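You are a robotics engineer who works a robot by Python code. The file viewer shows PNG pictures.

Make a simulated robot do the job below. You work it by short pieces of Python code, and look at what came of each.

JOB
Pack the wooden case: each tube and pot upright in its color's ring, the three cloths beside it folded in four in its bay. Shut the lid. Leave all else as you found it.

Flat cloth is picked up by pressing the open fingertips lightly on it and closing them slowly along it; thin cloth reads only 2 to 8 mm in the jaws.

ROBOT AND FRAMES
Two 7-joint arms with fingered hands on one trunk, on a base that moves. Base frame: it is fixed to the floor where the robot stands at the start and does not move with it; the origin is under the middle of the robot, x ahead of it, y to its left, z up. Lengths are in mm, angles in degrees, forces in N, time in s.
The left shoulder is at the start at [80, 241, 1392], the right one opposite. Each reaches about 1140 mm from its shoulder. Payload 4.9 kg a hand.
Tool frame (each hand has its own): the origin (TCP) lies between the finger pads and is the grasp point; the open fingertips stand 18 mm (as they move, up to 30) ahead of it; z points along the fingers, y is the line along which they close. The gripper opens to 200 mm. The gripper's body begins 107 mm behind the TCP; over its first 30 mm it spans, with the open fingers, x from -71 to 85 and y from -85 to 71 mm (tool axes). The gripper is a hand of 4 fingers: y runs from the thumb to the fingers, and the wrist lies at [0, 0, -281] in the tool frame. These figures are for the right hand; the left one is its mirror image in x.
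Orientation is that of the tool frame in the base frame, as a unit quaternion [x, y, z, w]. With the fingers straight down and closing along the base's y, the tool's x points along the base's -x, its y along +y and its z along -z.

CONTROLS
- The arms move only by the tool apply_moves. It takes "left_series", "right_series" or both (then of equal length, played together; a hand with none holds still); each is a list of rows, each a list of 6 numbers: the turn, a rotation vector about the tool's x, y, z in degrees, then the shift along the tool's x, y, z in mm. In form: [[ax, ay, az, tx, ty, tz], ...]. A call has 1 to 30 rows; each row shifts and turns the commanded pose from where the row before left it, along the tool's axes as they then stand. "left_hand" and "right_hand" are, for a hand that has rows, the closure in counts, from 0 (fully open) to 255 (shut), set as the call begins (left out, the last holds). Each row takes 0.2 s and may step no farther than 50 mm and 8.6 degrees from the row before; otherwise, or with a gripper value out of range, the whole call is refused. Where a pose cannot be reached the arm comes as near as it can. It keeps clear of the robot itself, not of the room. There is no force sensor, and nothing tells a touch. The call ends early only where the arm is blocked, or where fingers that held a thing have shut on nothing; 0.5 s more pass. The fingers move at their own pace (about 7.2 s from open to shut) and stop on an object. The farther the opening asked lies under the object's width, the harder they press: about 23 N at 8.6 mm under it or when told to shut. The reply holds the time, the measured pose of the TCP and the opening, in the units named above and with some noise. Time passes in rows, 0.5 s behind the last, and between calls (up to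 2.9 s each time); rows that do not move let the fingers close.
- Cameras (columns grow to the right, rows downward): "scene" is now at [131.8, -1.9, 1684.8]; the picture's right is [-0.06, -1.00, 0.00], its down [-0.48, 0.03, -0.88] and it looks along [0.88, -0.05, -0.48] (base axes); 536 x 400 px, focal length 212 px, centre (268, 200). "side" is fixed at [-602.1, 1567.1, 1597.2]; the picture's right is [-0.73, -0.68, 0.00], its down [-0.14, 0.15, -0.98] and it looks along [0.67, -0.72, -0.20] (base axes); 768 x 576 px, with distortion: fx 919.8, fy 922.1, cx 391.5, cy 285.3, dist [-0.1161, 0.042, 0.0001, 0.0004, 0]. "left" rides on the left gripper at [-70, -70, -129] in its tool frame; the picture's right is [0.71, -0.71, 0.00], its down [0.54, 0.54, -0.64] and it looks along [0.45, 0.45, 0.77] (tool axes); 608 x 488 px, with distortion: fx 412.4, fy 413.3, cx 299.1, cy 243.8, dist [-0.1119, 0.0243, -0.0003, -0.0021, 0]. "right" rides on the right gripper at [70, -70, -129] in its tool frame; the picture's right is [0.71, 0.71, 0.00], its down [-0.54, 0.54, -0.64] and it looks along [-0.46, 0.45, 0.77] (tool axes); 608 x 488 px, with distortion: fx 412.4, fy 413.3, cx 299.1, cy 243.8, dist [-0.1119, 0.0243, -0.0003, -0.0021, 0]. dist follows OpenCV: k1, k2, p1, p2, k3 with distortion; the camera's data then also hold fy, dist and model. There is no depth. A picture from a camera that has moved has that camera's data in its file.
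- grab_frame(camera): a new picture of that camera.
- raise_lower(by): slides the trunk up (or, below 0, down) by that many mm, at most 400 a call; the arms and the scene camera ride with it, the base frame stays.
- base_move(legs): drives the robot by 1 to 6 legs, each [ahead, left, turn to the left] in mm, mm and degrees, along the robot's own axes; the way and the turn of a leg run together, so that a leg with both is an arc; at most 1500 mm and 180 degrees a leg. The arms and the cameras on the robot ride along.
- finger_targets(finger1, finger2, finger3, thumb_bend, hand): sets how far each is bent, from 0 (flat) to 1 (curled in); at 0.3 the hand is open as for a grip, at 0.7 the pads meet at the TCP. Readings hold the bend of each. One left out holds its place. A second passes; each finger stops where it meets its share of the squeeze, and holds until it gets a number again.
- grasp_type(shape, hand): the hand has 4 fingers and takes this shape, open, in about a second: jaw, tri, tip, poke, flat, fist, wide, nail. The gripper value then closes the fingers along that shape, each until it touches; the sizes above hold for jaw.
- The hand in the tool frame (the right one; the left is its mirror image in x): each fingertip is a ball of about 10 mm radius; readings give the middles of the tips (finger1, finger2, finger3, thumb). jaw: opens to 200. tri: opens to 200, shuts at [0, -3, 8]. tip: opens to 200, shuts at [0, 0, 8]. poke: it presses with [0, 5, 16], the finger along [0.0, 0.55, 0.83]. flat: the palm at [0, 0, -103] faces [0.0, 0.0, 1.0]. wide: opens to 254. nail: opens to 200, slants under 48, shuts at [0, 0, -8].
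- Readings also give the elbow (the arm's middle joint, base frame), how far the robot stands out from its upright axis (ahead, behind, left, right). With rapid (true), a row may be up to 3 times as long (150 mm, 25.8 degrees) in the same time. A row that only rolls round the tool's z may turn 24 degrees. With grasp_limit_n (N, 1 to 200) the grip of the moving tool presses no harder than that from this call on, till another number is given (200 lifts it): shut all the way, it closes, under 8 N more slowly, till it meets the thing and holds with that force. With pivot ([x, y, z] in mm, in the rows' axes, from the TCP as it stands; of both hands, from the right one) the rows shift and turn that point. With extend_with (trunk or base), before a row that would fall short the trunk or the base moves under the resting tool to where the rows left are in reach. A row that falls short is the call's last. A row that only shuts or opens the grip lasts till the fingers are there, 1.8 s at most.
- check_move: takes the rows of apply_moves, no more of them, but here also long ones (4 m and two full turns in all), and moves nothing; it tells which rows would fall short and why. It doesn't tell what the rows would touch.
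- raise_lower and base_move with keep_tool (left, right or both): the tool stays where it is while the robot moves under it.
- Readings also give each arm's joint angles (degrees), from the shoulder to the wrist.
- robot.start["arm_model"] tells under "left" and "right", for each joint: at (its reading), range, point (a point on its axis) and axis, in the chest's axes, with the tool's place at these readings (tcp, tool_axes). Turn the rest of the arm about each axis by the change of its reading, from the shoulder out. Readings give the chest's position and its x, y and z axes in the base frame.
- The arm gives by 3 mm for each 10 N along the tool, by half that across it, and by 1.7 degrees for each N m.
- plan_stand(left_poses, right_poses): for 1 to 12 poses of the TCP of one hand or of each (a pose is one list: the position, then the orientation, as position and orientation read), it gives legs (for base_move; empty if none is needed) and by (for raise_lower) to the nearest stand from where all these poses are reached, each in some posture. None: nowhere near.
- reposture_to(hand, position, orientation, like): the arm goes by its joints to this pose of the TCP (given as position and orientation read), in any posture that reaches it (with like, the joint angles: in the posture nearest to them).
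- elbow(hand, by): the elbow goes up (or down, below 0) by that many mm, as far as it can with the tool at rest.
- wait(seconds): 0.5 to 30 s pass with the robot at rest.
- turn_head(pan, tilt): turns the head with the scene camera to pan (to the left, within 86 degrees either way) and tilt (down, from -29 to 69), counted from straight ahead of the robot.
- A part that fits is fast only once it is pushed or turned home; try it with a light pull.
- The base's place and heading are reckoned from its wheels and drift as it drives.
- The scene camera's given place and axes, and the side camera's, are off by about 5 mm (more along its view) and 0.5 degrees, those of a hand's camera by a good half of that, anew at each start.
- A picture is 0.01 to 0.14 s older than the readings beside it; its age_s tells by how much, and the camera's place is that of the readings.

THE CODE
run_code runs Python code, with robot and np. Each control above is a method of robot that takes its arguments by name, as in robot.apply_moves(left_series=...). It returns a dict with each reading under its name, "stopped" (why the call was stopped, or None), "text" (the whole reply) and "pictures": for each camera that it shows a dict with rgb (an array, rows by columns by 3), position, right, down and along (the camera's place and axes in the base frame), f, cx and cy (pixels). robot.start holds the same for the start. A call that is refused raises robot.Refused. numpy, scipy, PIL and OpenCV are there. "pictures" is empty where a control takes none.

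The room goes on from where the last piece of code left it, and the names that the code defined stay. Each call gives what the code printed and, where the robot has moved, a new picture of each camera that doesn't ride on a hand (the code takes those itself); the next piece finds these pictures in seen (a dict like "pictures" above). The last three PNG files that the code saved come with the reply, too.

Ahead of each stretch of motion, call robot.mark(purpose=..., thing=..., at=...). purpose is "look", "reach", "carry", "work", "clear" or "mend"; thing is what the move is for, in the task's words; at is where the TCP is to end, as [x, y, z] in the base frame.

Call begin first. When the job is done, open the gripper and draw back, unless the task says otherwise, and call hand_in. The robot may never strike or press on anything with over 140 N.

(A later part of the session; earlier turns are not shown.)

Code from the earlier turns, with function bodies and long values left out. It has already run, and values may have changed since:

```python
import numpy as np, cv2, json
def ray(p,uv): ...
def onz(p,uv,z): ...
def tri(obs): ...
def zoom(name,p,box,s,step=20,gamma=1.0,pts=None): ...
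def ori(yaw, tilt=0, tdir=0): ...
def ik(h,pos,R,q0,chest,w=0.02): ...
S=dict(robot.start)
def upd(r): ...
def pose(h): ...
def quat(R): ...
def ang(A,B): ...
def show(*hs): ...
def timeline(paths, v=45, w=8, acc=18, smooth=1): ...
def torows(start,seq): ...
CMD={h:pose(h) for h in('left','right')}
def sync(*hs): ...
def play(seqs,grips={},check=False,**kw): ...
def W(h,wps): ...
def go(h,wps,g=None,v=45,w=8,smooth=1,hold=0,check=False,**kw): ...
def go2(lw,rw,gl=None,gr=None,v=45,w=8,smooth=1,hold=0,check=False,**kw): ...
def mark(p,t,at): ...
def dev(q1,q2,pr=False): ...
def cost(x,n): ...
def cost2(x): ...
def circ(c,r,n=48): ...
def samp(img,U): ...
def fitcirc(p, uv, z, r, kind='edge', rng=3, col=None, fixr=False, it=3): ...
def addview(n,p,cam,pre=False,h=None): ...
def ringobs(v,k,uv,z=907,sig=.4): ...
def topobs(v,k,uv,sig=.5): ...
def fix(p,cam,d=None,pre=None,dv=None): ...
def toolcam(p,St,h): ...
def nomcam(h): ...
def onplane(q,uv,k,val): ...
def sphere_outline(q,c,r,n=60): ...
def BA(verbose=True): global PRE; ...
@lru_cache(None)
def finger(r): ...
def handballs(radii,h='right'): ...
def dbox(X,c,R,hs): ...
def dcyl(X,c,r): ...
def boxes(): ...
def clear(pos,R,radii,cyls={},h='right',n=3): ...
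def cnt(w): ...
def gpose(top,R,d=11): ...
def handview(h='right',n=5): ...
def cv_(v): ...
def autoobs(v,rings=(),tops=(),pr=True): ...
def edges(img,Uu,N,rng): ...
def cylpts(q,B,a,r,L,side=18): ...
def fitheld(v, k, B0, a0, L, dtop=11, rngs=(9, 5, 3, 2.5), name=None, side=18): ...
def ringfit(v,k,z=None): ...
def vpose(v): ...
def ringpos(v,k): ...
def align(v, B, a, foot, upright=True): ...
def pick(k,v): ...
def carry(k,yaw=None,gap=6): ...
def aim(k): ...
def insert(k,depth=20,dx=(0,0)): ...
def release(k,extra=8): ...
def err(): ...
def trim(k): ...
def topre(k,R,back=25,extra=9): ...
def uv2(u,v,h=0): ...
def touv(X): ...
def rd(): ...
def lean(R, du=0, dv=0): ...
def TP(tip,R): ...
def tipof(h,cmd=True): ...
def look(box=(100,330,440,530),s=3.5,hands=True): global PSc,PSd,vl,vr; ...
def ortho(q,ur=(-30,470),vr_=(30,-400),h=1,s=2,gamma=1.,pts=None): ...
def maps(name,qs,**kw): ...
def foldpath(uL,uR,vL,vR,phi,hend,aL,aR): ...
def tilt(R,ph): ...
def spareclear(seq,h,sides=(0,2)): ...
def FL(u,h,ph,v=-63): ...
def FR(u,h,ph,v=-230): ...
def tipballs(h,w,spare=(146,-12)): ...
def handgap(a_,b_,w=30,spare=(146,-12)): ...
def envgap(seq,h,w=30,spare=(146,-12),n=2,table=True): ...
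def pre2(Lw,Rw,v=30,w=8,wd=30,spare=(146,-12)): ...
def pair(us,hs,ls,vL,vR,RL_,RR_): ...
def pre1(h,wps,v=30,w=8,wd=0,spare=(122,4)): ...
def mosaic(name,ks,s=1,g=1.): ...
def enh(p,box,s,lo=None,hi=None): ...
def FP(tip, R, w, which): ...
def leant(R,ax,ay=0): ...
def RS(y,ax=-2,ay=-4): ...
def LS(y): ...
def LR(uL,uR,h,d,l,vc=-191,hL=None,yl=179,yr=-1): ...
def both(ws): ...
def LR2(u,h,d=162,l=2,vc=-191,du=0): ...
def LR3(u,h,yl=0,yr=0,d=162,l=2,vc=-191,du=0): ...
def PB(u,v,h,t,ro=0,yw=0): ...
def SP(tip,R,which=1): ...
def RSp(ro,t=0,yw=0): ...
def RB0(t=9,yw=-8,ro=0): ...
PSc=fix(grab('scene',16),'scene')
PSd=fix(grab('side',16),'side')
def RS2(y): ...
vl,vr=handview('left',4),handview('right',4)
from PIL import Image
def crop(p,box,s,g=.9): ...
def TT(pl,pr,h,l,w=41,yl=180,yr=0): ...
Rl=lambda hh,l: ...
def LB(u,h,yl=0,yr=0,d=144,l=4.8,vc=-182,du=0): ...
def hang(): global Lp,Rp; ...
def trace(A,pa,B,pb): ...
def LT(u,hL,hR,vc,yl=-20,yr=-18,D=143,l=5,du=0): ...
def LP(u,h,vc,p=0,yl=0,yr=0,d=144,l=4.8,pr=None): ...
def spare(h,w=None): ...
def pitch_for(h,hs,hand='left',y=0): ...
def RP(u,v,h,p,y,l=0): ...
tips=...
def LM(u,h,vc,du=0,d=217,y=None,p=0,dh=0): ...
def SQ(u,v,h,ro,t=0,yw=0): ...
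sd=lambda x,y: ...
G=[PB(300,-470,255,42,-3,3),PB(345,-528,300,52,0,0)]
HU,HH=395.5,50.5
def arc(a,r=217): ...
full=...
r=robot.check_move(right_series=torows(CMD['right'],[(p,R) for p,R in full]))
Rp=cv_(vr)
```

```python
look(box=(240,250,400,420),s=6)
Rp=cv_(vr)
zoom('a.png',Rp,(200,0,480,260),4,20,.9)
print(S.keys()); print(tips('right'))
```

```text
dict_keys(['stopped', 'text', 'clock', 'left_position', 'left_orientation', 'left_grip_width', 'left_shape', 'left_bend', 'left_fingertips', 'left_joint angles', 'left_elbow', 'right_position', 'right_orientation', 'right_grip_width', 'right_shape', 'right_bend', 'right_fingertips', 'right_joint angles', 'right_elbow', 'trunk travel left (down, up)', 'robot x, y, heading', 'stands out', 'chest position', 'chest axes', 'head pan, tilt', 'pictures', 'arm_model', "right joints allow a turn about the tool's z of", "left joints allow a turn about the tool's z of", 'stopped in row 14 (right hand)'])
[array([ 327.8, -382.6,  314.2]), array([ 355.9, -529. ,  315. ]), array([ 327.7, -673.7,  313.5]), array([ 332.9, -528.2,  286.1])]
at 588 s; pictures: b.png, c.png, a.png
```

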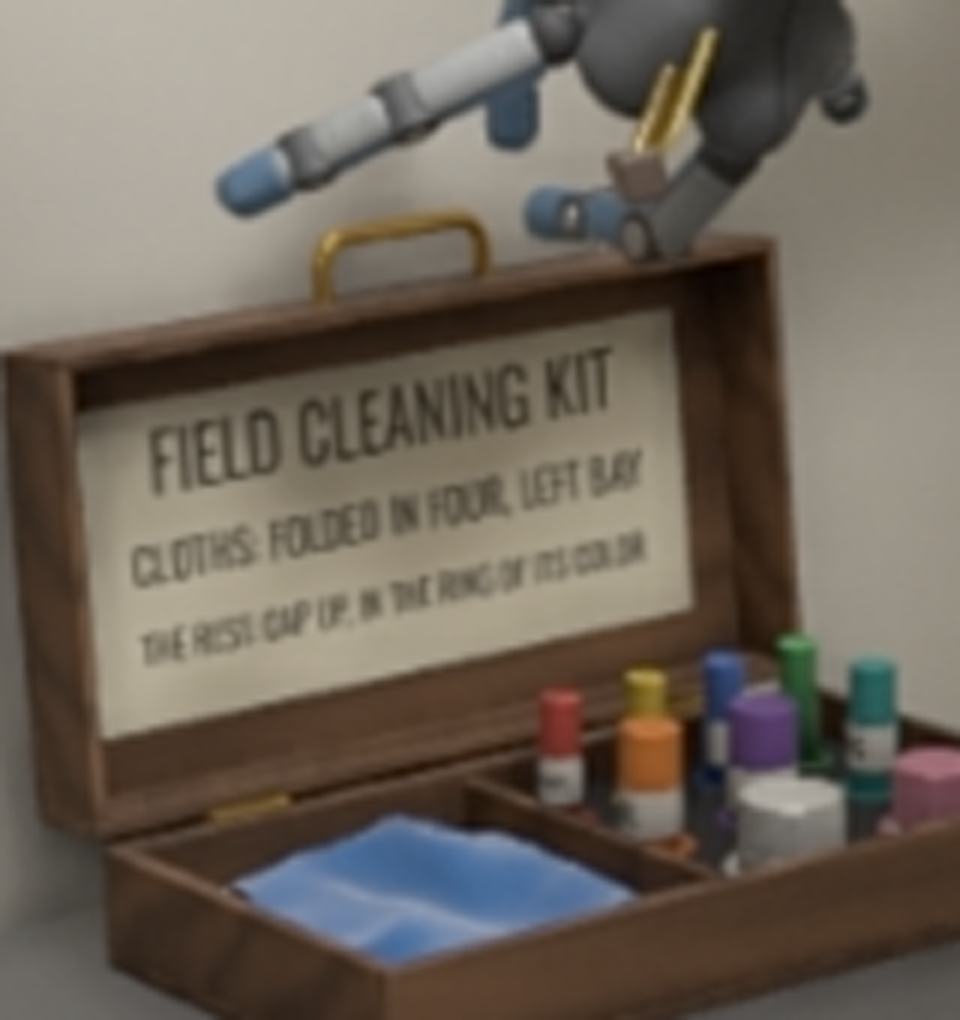

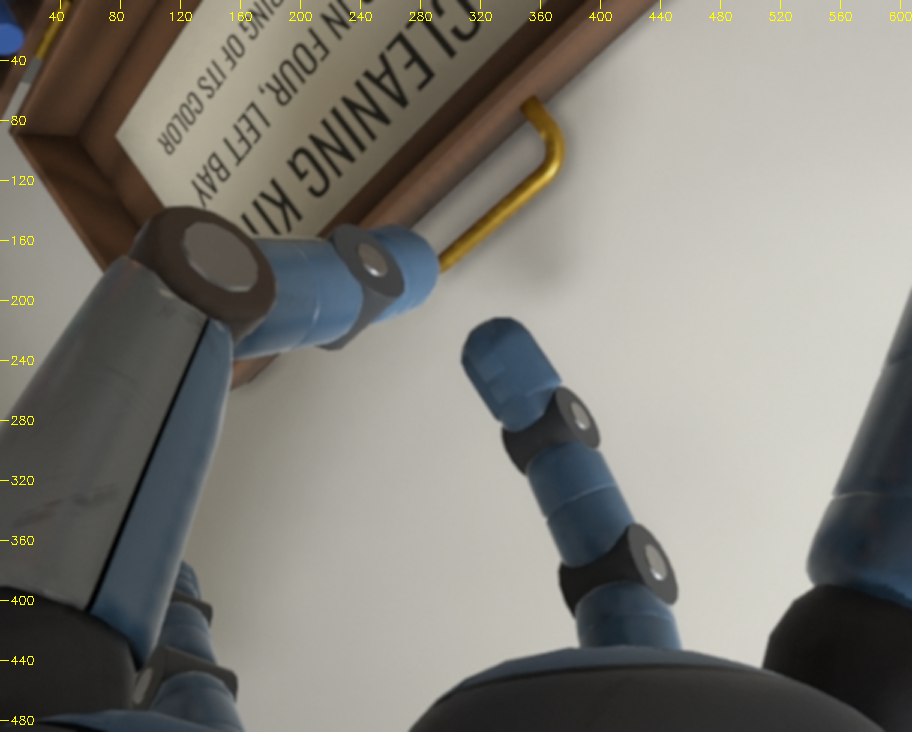

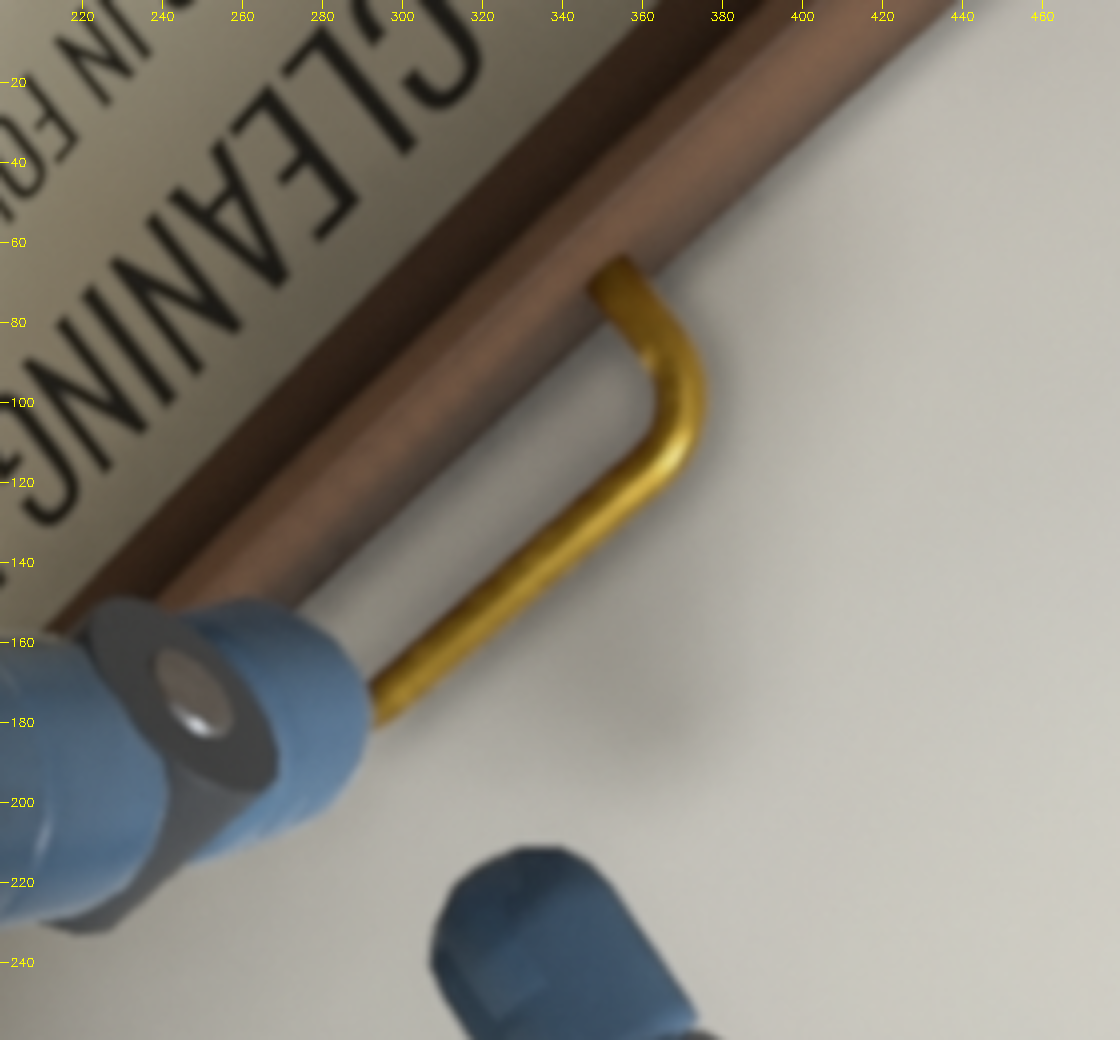

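```python
for nm,a,b in [('base',(352.5,67.5),(293.6,300.3)),('bend',(369,103),(294.8,290.2)),]:
    X,e=tri([(Rp,a),(PSd,b)]); print(nm,touv(X),e)
# bar line: intersect rays with the plane through the side camera's line
def rayuv(p,px):
    o=touv(p['position']); d=touv(np.array(p['position'])+ray(p,px)*100)-o; return o,d/np.linalg.norm(d)
for px in [(350,131),(320,155.5),(297,174.5)]:
    o,d=rayuv(Rp,px)
    print(px,[np.round(o+d*(u-o[0])/d[0],1) for u in (420,428,436)])
for px in [(301,287.9),(307,287.2),(313,286.6)]:
    o,d=rayuv(PSd,px)
    print(px,[np.round(o+d*(u-o[0])/d[0],1) for u in (420,428,436)])
# check side camera by the finger tips
p,R=pose('right')
T=[p+R@np.array(t) for t in S['right_fingertips']]
zoom('b.png',PSd,(260,250,360,320),10,10,.8,pts=T)
zoom('c.png',Rp,(200,100,420,300),4,20,.9,pts=T)
zoom('a.png',PSc,(280,160,440,300),6,20,.8,pts=T)
```

```text
base [ 438.9 -492.1  237.2] [0.1, 0.1]
bend [ 439.6 -496.9  260.7] [0.6, 0.6]
(350, 131) [array([ 420. , -511.5,  270.8]), array([ 428. , -513.3,  268.6]), array([ 436. , -515.1,  266.5])]
(320, 155.5) [array([ 420. , -534. ,  270.2]), array([ 428. , -536.6,  268. ]), array([ 436. , -539.2,  265.8])]
(297, 174.5) [array([ 420. , -552.6,  269.7]), array([ 428. , -555.9,  267.6]), array([ 436. , -559.1,  265.4])]
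(301, 287.9) [array([ 420. , -501.4,  269.5]), array([ 428. , -507. ,  267.5]), array([ 436. , -512.6,  265.5])]
(307, 287.2) [array([ 420. , -519.1,  268.8]), array([ 428. , -524.8,  266.8]), array([ 436. , -530.5,  264.8])]
(313, 286.6) [array([ 420. , -537. ,  267.9]), array([ 428. , -542.8,  265.9]), array([ 436. , -548.6,  263.9])]
at 588 s; pictures: b.png, c.png, a.png
```

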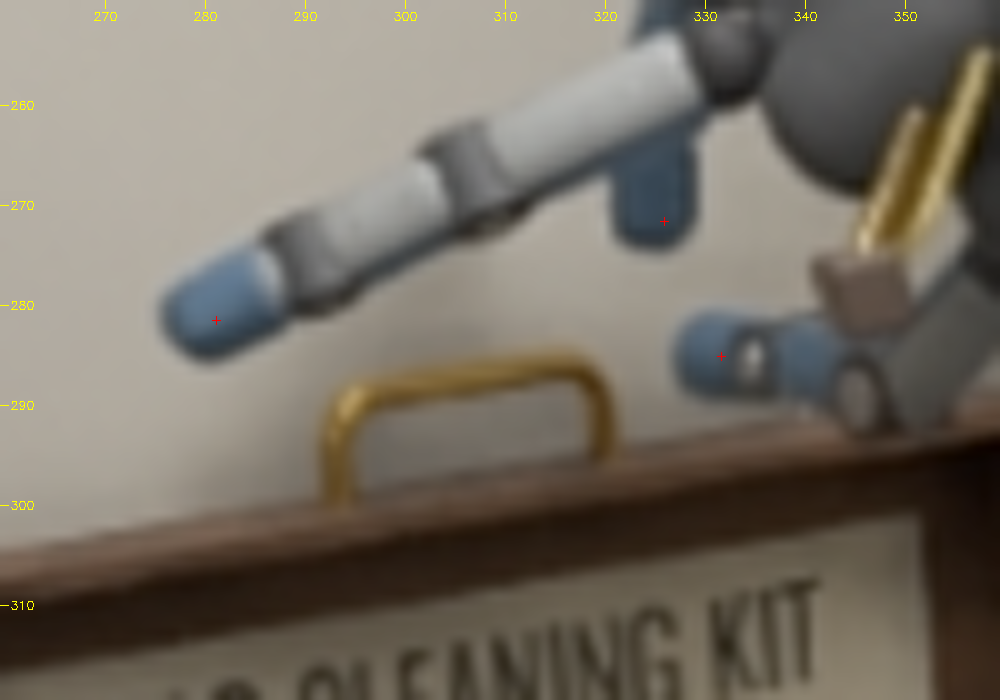

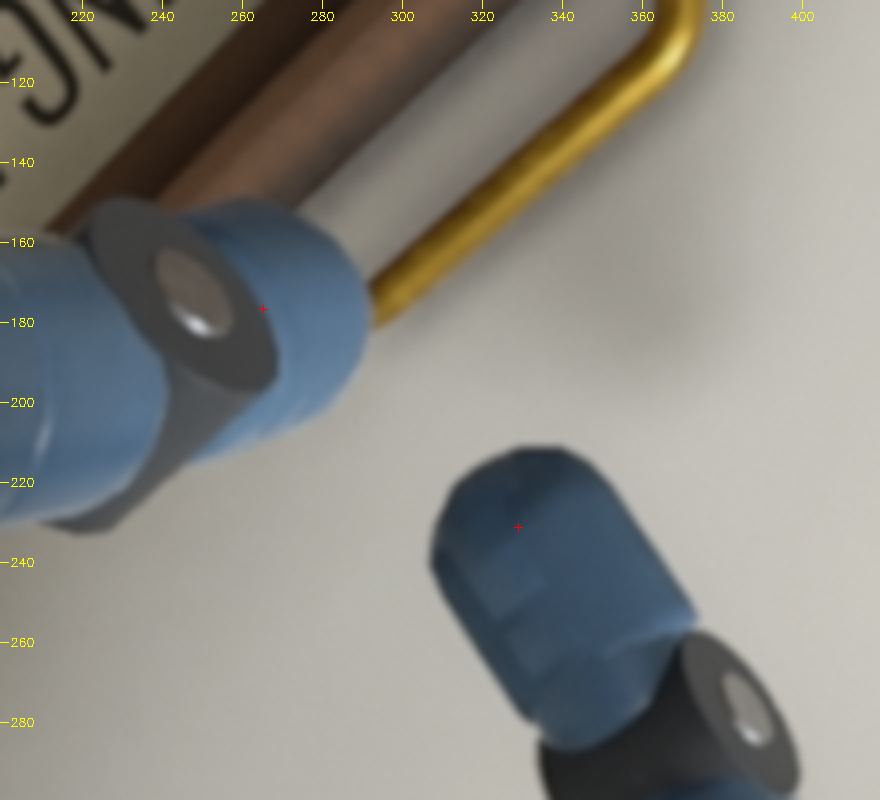

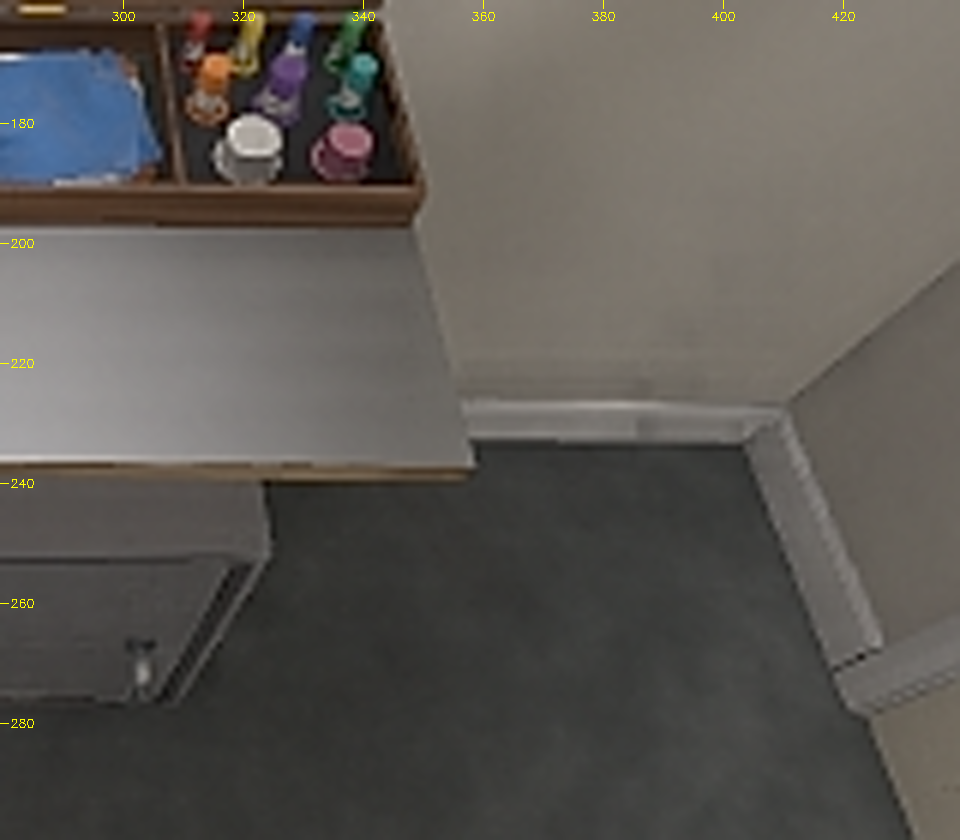

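```python
Rp0=Rp; PSd0=PSd
w1=[PB(407,-530,286.5,52)]
t=robot.check_move(right_series=torows(CMD['right'],timeline([W('right',w1)],25,8)[0]))['text']; print(t)
mark('reach','lid handle',PB(435,-530,264.5,52)[0])
go('right',w1,v=25,hold=1)
print(S['stopped'],tips('right'),S['right_grip_width'])
look(box=(260,250,360,320),s=10)
Rp=cv_(vr)
p,R=pose('right')
T=[p+R@np.array(t) for t in S['right_fingertips']]
zoom('b.png',PSd,(260,250,360,320),10,10,.8,pts=T)
zoom('a.png',Rp,(220,40,480,300),4,20,.9,pts=T)
```

```text
every row is in reach
right fingertips at the last pose, as now bent (base frame): [[1018.0, 254.0, 1182.0], [1030.0, 106.0, 1183.0], [987.0, -35.0, 1182.0], [1008.0, 108.0, 1155.0]]
None [array([ 390. , -384.8,  300.3]), array([ 418. , -531.1,  301.6]), array([ 389.9, -675.9,  300.4]), array([ 395.1, -530.4,  272.6])] 18.9
at 589 s; pictures: scene, side, c.png, b.png, a.png
```

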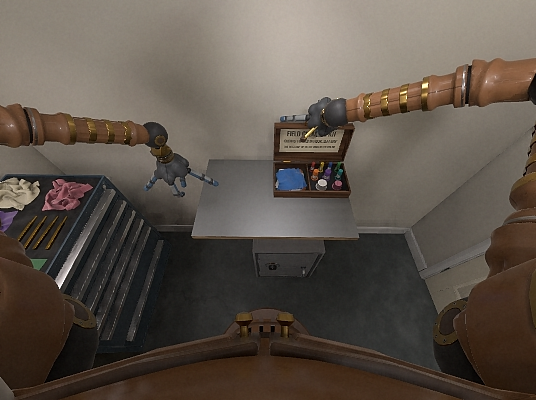

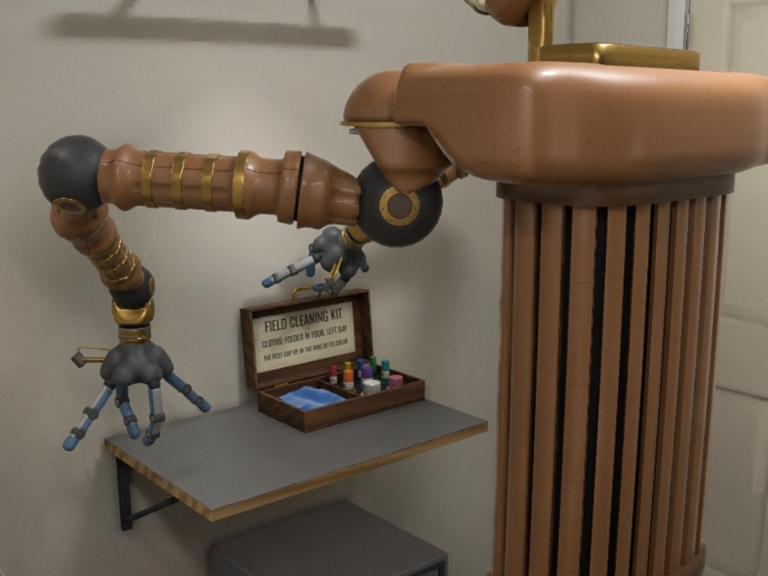

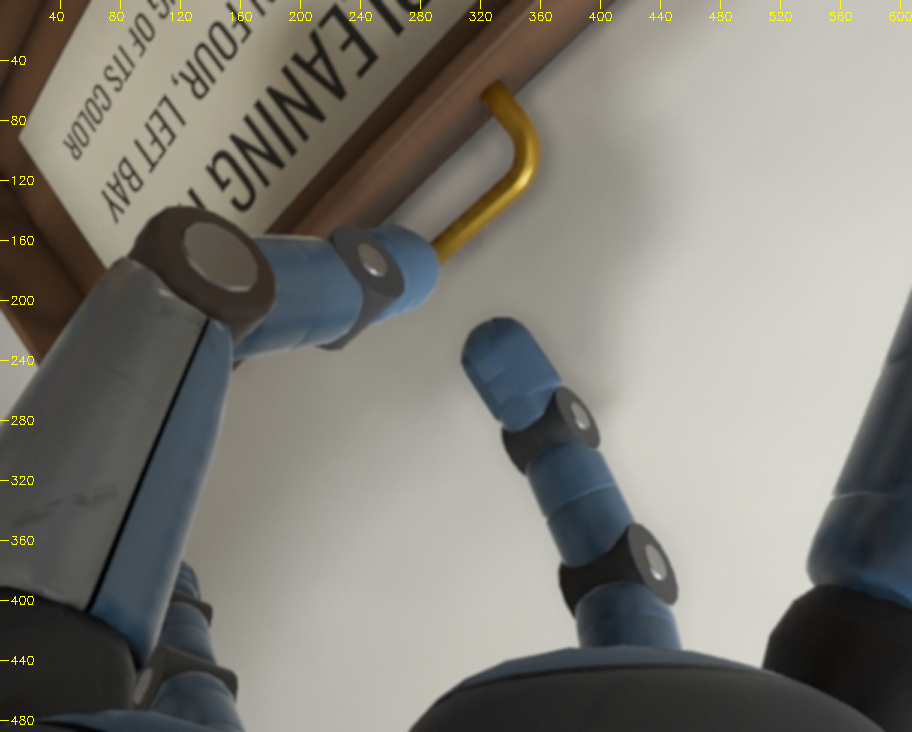

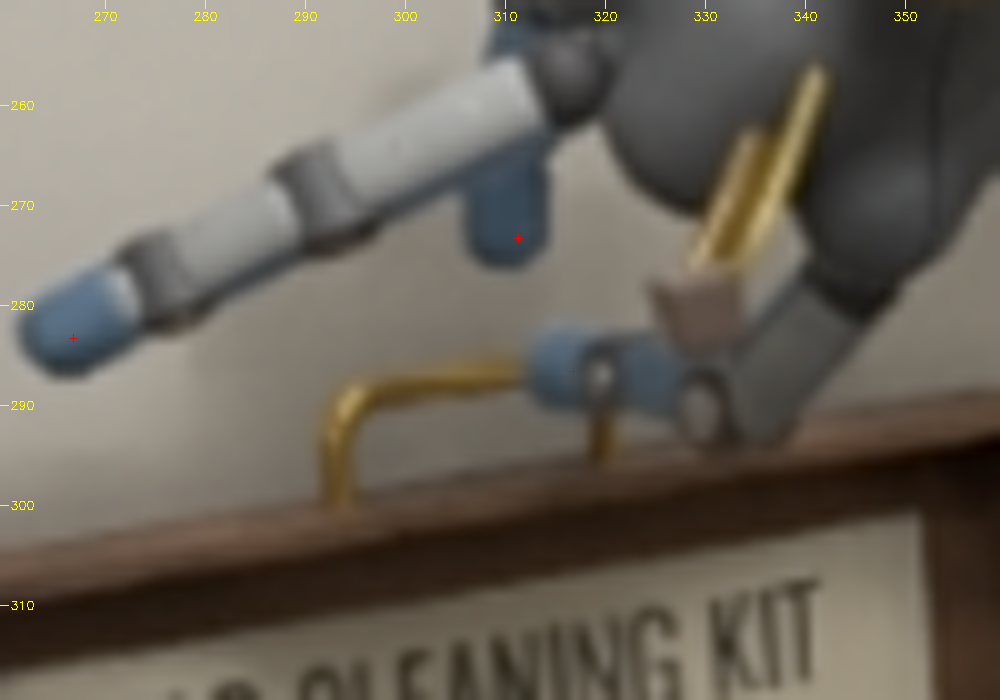

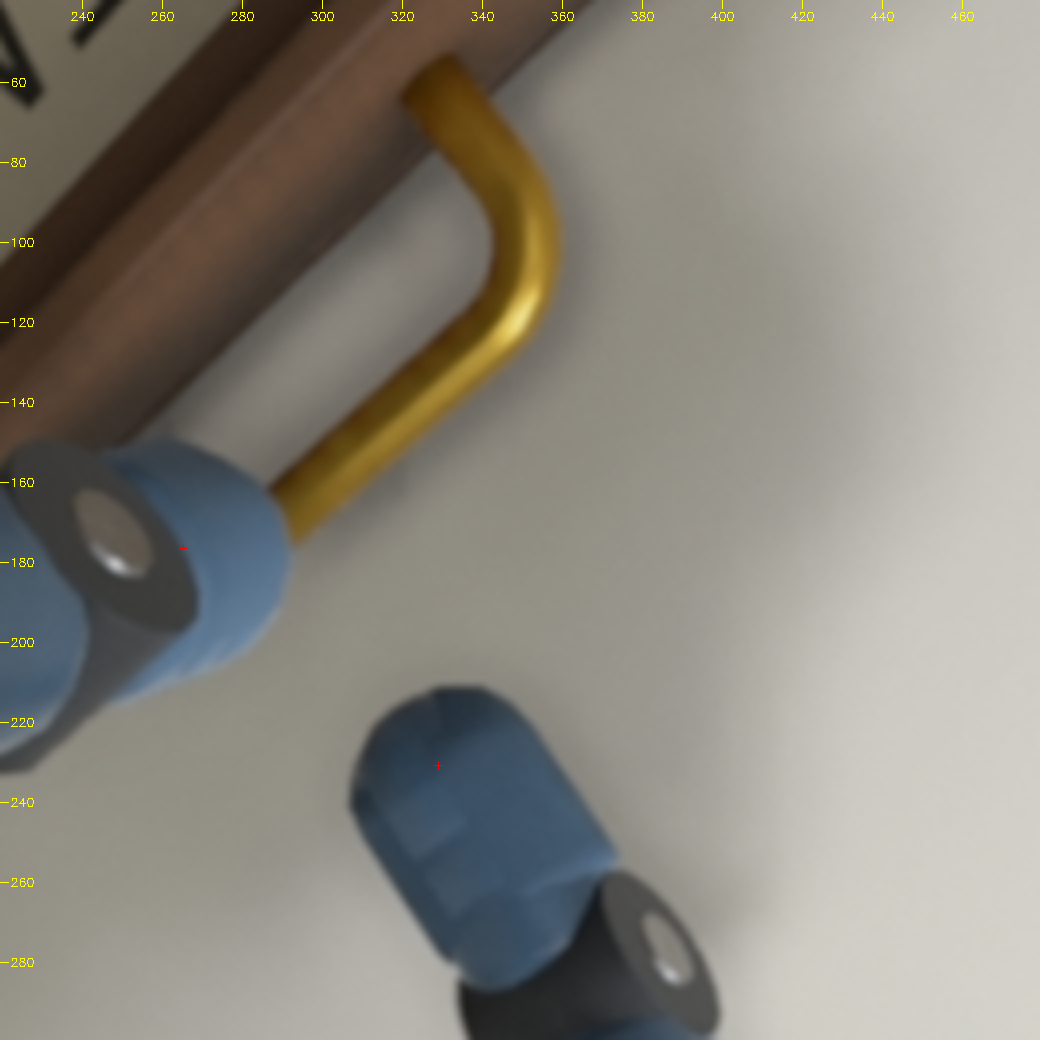

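```python
for nm,a,b,c in [('base',(352.3,67.3),(326.5,59),(293.6,300.3)),('bend',(369.5,102),(351.3,102),(294.8,290.2)),]:
    X,e=tri([(Rp0,a),(Rp,b)]); print(nm,touv(X),e)
    X,e=tri([(Rp0,a),(Rp,b),(PSd,(c[0]+1.2,c[1]+.5))]); print(nm,touv(X),e)
# model fit: handle centre line against gold masks in both views
from scipy.optimize import least_squares
from scipy import ndimage as ndi
def gold(p):
    r=np.asarray(p['rgb'],float); s=r.sum(2)+1
    return ((r[...,1]-r[...,2])/s)
def edges(p,box):
    g=ndi.gaussian_filter(gold(p),.6); G=cv2.resize(g[box[1]:box[3],box[0]:box[2]],None,fx=4,fy=4,interpolation=cv2.INTER_CUBIC)
    return G
G0=edges(Rp0,(280,50,400,190)); G1=edges(Rp,(270,40,390,180))
print(G0.max(),np.median(G0),G1.max())
Image.fromarray(np.clip(np.hstack([G0,G1])*900,0,255).astype(np.uint8)).save('a.png')
for p in (Rp0,Rp):
    for px in ([(350,131),(320,155.5)] if p is Rp0 else [(330,135.5),(300,162)]):
        o,d=rayuv(p,px); print(px,o,[np.round(o+d*(u-o[0])/d[0],1) for u in (420,428,436,444)])
```

```text
base [ 423.8 -490.4  243.1] [0.3, 0.3]
base [ 434.8 -492.2  237.8] [1.0, 0.6, 1.3]
bend [ 437.2 -495.8  260.2] [0.4, 0.4]
bend [ 432.1 -495.   261.7] [0.5, 0.4, 0.2]
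0.3184837998638097 0.027021073785386082 0.3304059762728006
(350, 131) [ 196.  -461.1  331.1] [array([ 420. , -511.5,  270.8]), array([ 428. , -513.3,  268.6]), array([ 436. , -515.1,  266.5]), array([ 444. , -516.9,  264.3])]
(320, 155.5) [ 196.  -461.1  331.1] [array([ 420. , -534. ,  270.2]), array([ 428. , -536.6,  268. ]), array([ 436. , -539.2,  265.8]), array([ 444. , -541.8,  263.7])]
(330, 135.5) [ 258.1 -463.3  317.6] [array([ 420. , -507.5,  270. ]), array([ 428. , -509.7,  267.7]), array([ 436. , -511.9,  265.3]), array([ 444. , -514.1,  263. ])]
(300, 162) [ 258.1 -463.3  317.6] [array([ 420. , -525. ,  270.1]), array([ 428. , -528. ,  267.7]), array([ 436. , -531.1,  265.4]), array([ 444. , -534.1,  263. ])]
at 589 s; pictures: a.png
```

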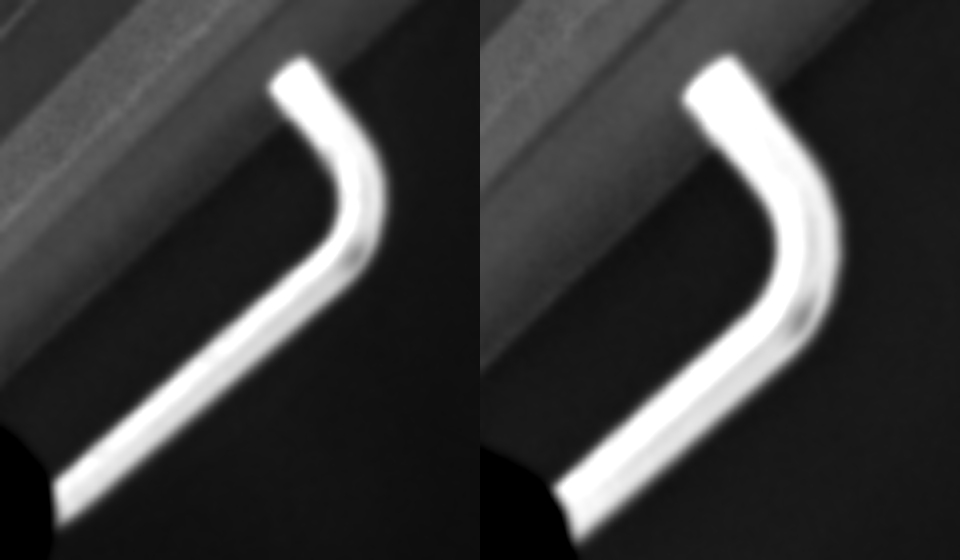

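```python
def cont(G,box):
    m=(G>0.17).astype(np.uint8); c=max(cv2.findContours(m,cv2.RETR_EXTERNAL,cv2.CHAIN_APPROX_NONE)[0],key=len)[:,0,:].astype(float)
    return (c+.5)/4-.5+np.array(box[:2])
C0=cont(G0,(280,50)); C1=cont(G1,(270,40))
C0=C0[(C0[:,0]>302)&(np.linalg.norm(C0-(352,67),axis=1)>9)][::4]; C1=C1[(C1[:,0]>298)&(np.linalg.norm(C1-(326.5,59),axis=1)>13)][::4]
def line(x):
    u,h,vl_,rb,rr,al,sk=x[:7]; d=np.array([np.sin(al),0,np.cos(al)]); ev=np.array([sk,-1,0.])
    c=np.array([u,vl_,h]); P=[c-d*s for s in np.linspace(35,rb,40)]
    P+=[c-d*rb+ev*rb+rb*(-ev*np.cos(t)+d*np.sin(t)) for t in np.linspace(0,np.pi/2,40)]
    P+=[c+ev*s for s in np.linspace(rb,75,120)]
    return np.array([uv2(*q) for q in P])
RS=[(np.array(p['position']),np.array([ray(p,q) for q in C])) for p,C in ((Rp0,C0),(Rp,C1))]
def res(x):
    L=line(x); r=[]
    for o,D in RS:
        Q=L-o; t=D@Q.T; d=np.sqrt(np.maximum((Q**2).sum(1)[None]-t**2,0)).min(1); r.append(d-x[4])
    return np.r_[np.concatenate(r),(x[5]-.1)*10,x[6]*100]
f=least_squares(res,[432,267,-492,12,4,.1,0],loss='soft_l1',f_scale=.3); print(np.round(f.x,2),np.std(f.fun))
```

```text
[ 434.2  265.1 -491.8   12.2    3.2    0.2   -0. ] 0.1284660433424225
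at 589 s; pictures: none, as the robot has not moved
```

```python
BAR=np.array([433.5,265.6])
zd=lambda t:np.array([np.sin(np.radians(t)),-np.cos(np.radians(t))])
m=BAR+3*zd(52)+np.array([0.3,-0.3])
print(m)
w1=[PB(m[0],-529.5,m[1],52)]
mark('reach','lid handle',w1[0][0])
go('right',w1,g=cnt(14),v=10,hold=0,grasp_limit_n=9)
print(S['stopped'],tips('right'),S['right_grip_width'])
look(box=(260,250,360,320),s=10)
Rp=cv_(vr)
p,R=pose('right')
T=[p+R@np.array(t) for t in S['right_fingertips']]
zoom('b.png',PSd,(260,250,360,320),10,10,.8,pts=T)
zoom('a.png',Rp,(200,40,460,300),4,20,.9,pts=T+[uv2(BAR[0],v,BAR[1]) for v in (-505,-515,-530)])
```

```text
[436.2 263.5]
None [array([ 420. , -386.9,  276.6]), array([ 442.9, -530.7,  276.3]), array([ 420.3, -674.8,  276.9]), array([ 425.5, -530.8,  253.7])] 13.5
at 591 s; pictures: scene, side, c.png, b.png, a.png
```

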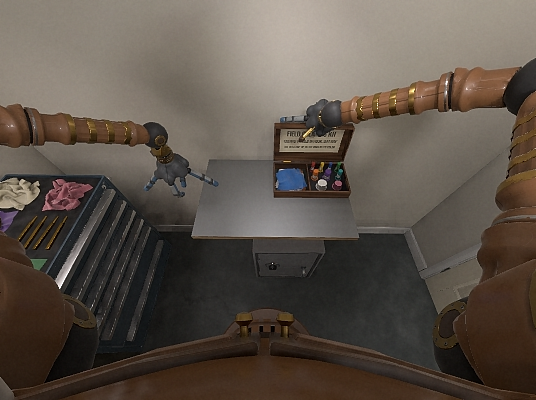

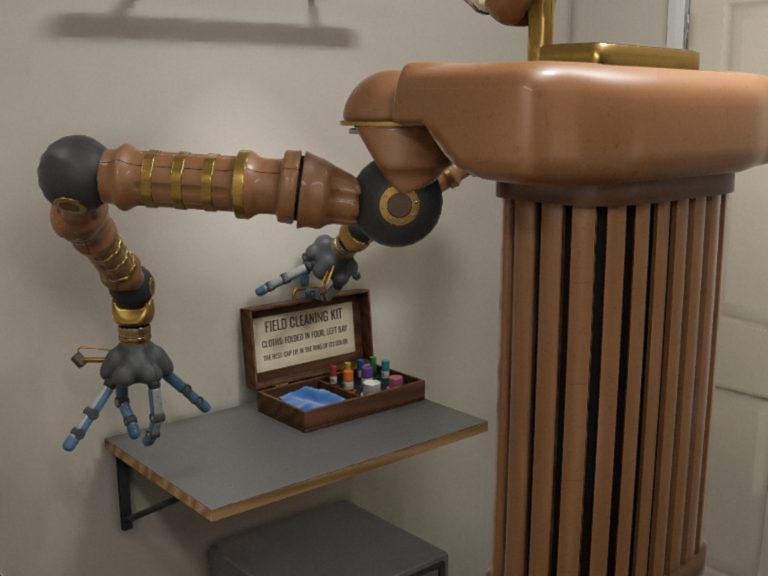

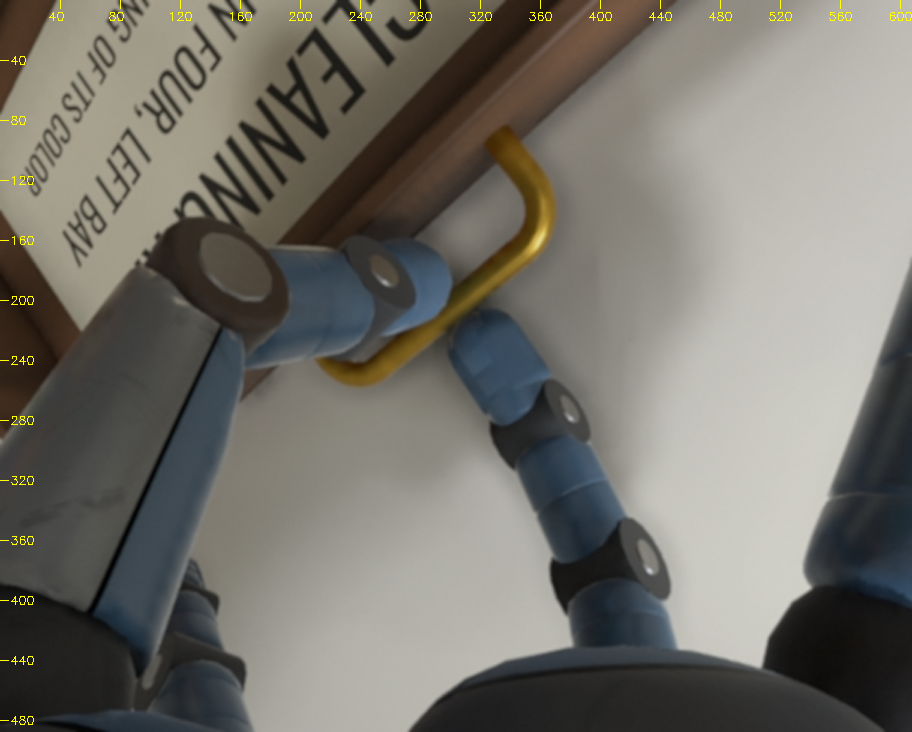

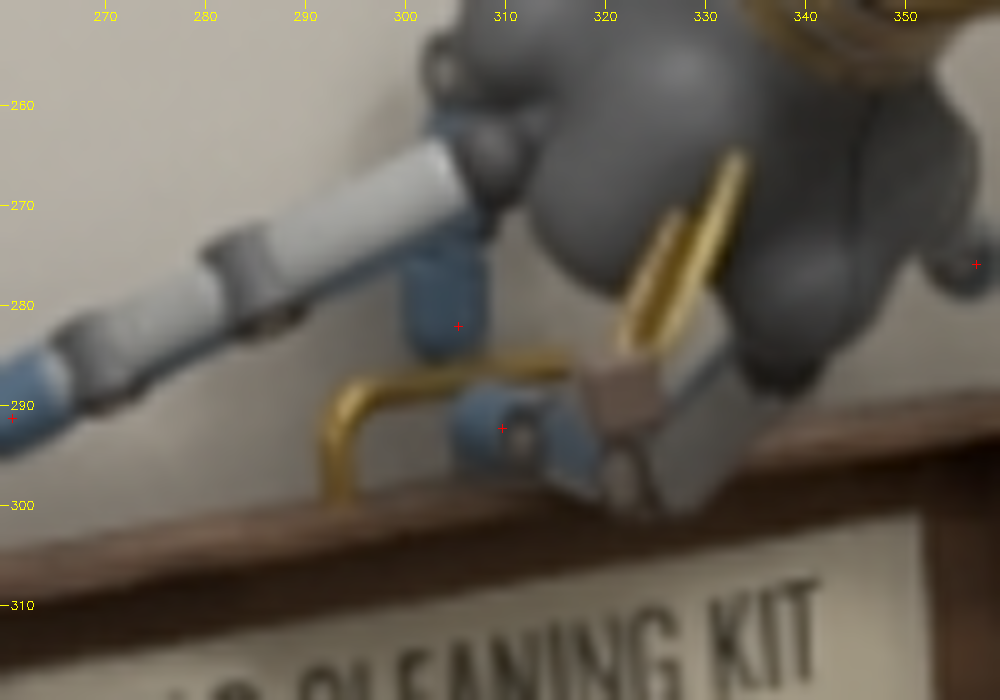

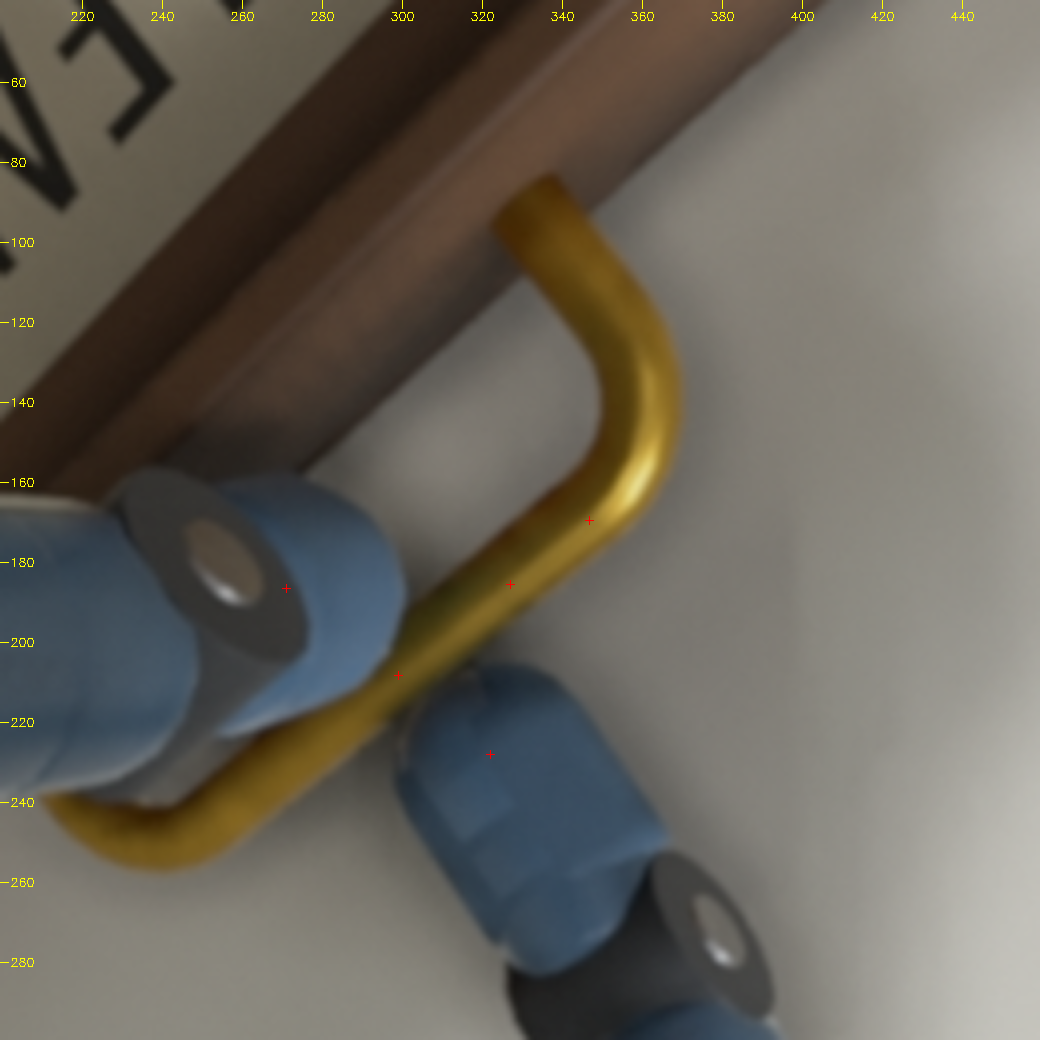

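```python
print(S['right_fingertips'], touv(pose('right')[0]), touv(CMD['right'][0]))
RB=float(np.hypot(BAR[0]-HU,BAR[1]-HH)); A0=float(np.degrees(np.arctan2(BAR[1]-HH,BAR[0]-HU))); print(RB,A0)
def lidpose(a,dr=0):
    t=np.interp(a,[A0,100,175],[52,50,58]); d=np.interp(a,[A0,92,108],[3.3,4,6.5])
    m=np.array(arc(a,RB+dr))+d*zd(t); return PB(m[0],-529.5,m[1],t)
AS=[A0,A0,A0,A0+1.2,A0+4,A0+8,A0+12.5,A0+17.5,A0+22.5,A0+27.5,A0+32.5,A0+37.5,A0+42,A0+45]
seq=[lidpose(a) for a in AS]
print(robot.check_move(right_series=torows(CMD['right'],seq))['text'])
```

```text
[[143.8, 0.4, -12.0], [-0.1, 14.1, 6.3], [-144.1, 0.3, -11.9], [-0.1, -14.5, 6.5]] [ 429.3 -530.7  269.1] [ 429.9 -529.5  268.4]
218.43078995416377 79.98138369997793
every row is in reach
right fingertips at the last pose, as now bent (base frame): [[888.0, 267.0, 1120.0], [896.0, 121.0, 1120.0], [857.0, -21.0, 1120.0], [878.0, 123.0, 1097.0]]
at 591 s; pictures: scene, side
```

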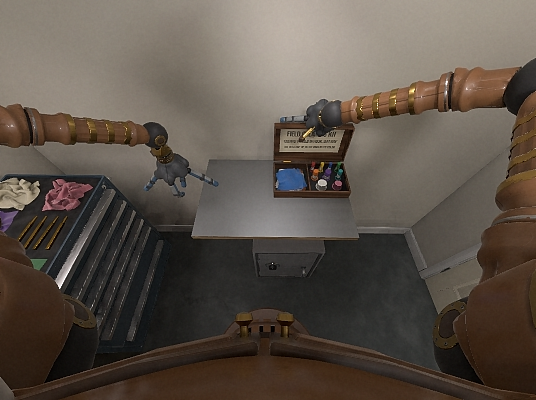

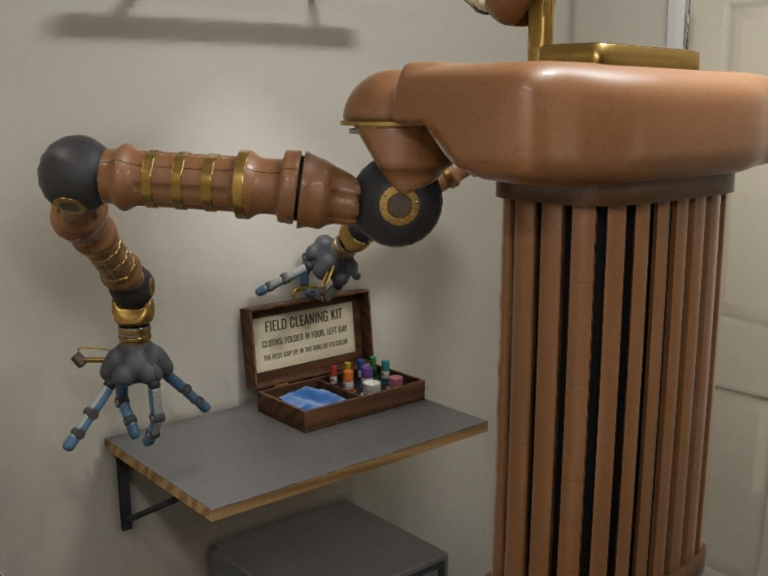

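```python
def lidpose(a,dr=0):
    t=np.interp(a,[A0,100,175],[52,50,58]); d=np.interp(a,[A0,92,108],[4,5.5,7.5])
    m=np.array(arc(a,RB+dr))+d*zd(t); return PB(m[0],-529.5,m[1],t)
seq=[lidpose(a) for a in AS]
mark('work','lid',seq[-1][0])
r=play({'right':seq},{'right':255},grasp_limit_n=10)
print(S['stopped'],tips('right'),S['right_grip_width'],S['right_fingertips'])
look(box=(230,250,450,440),s=5)
Rp=cv_(vr)
zoom('a.png',Rp,(200,40,460,300),4,20,.9,pts=[uv2(arc(AS[-1],RB)[0],v,arc(AS[-1],RB)[1]) for v in (-505,-515,-530)])
```

```text
None [array([ 263.9, -398.1,  236.6]), array([ 279.3, -529.9,  240.6]), array([ 264.3, -664. ,  237.2]), array([ 266.2, -529.8,  222.7])] 5.4 [[131.9, -0.2, -2.1], [0.0, 12.1, 7.3], [-134.0, 0.2, -3.1], [0.1, -10.0, 7.6]]
at 594 s; pictures: scene, side, b.png, c.png, a.png
```

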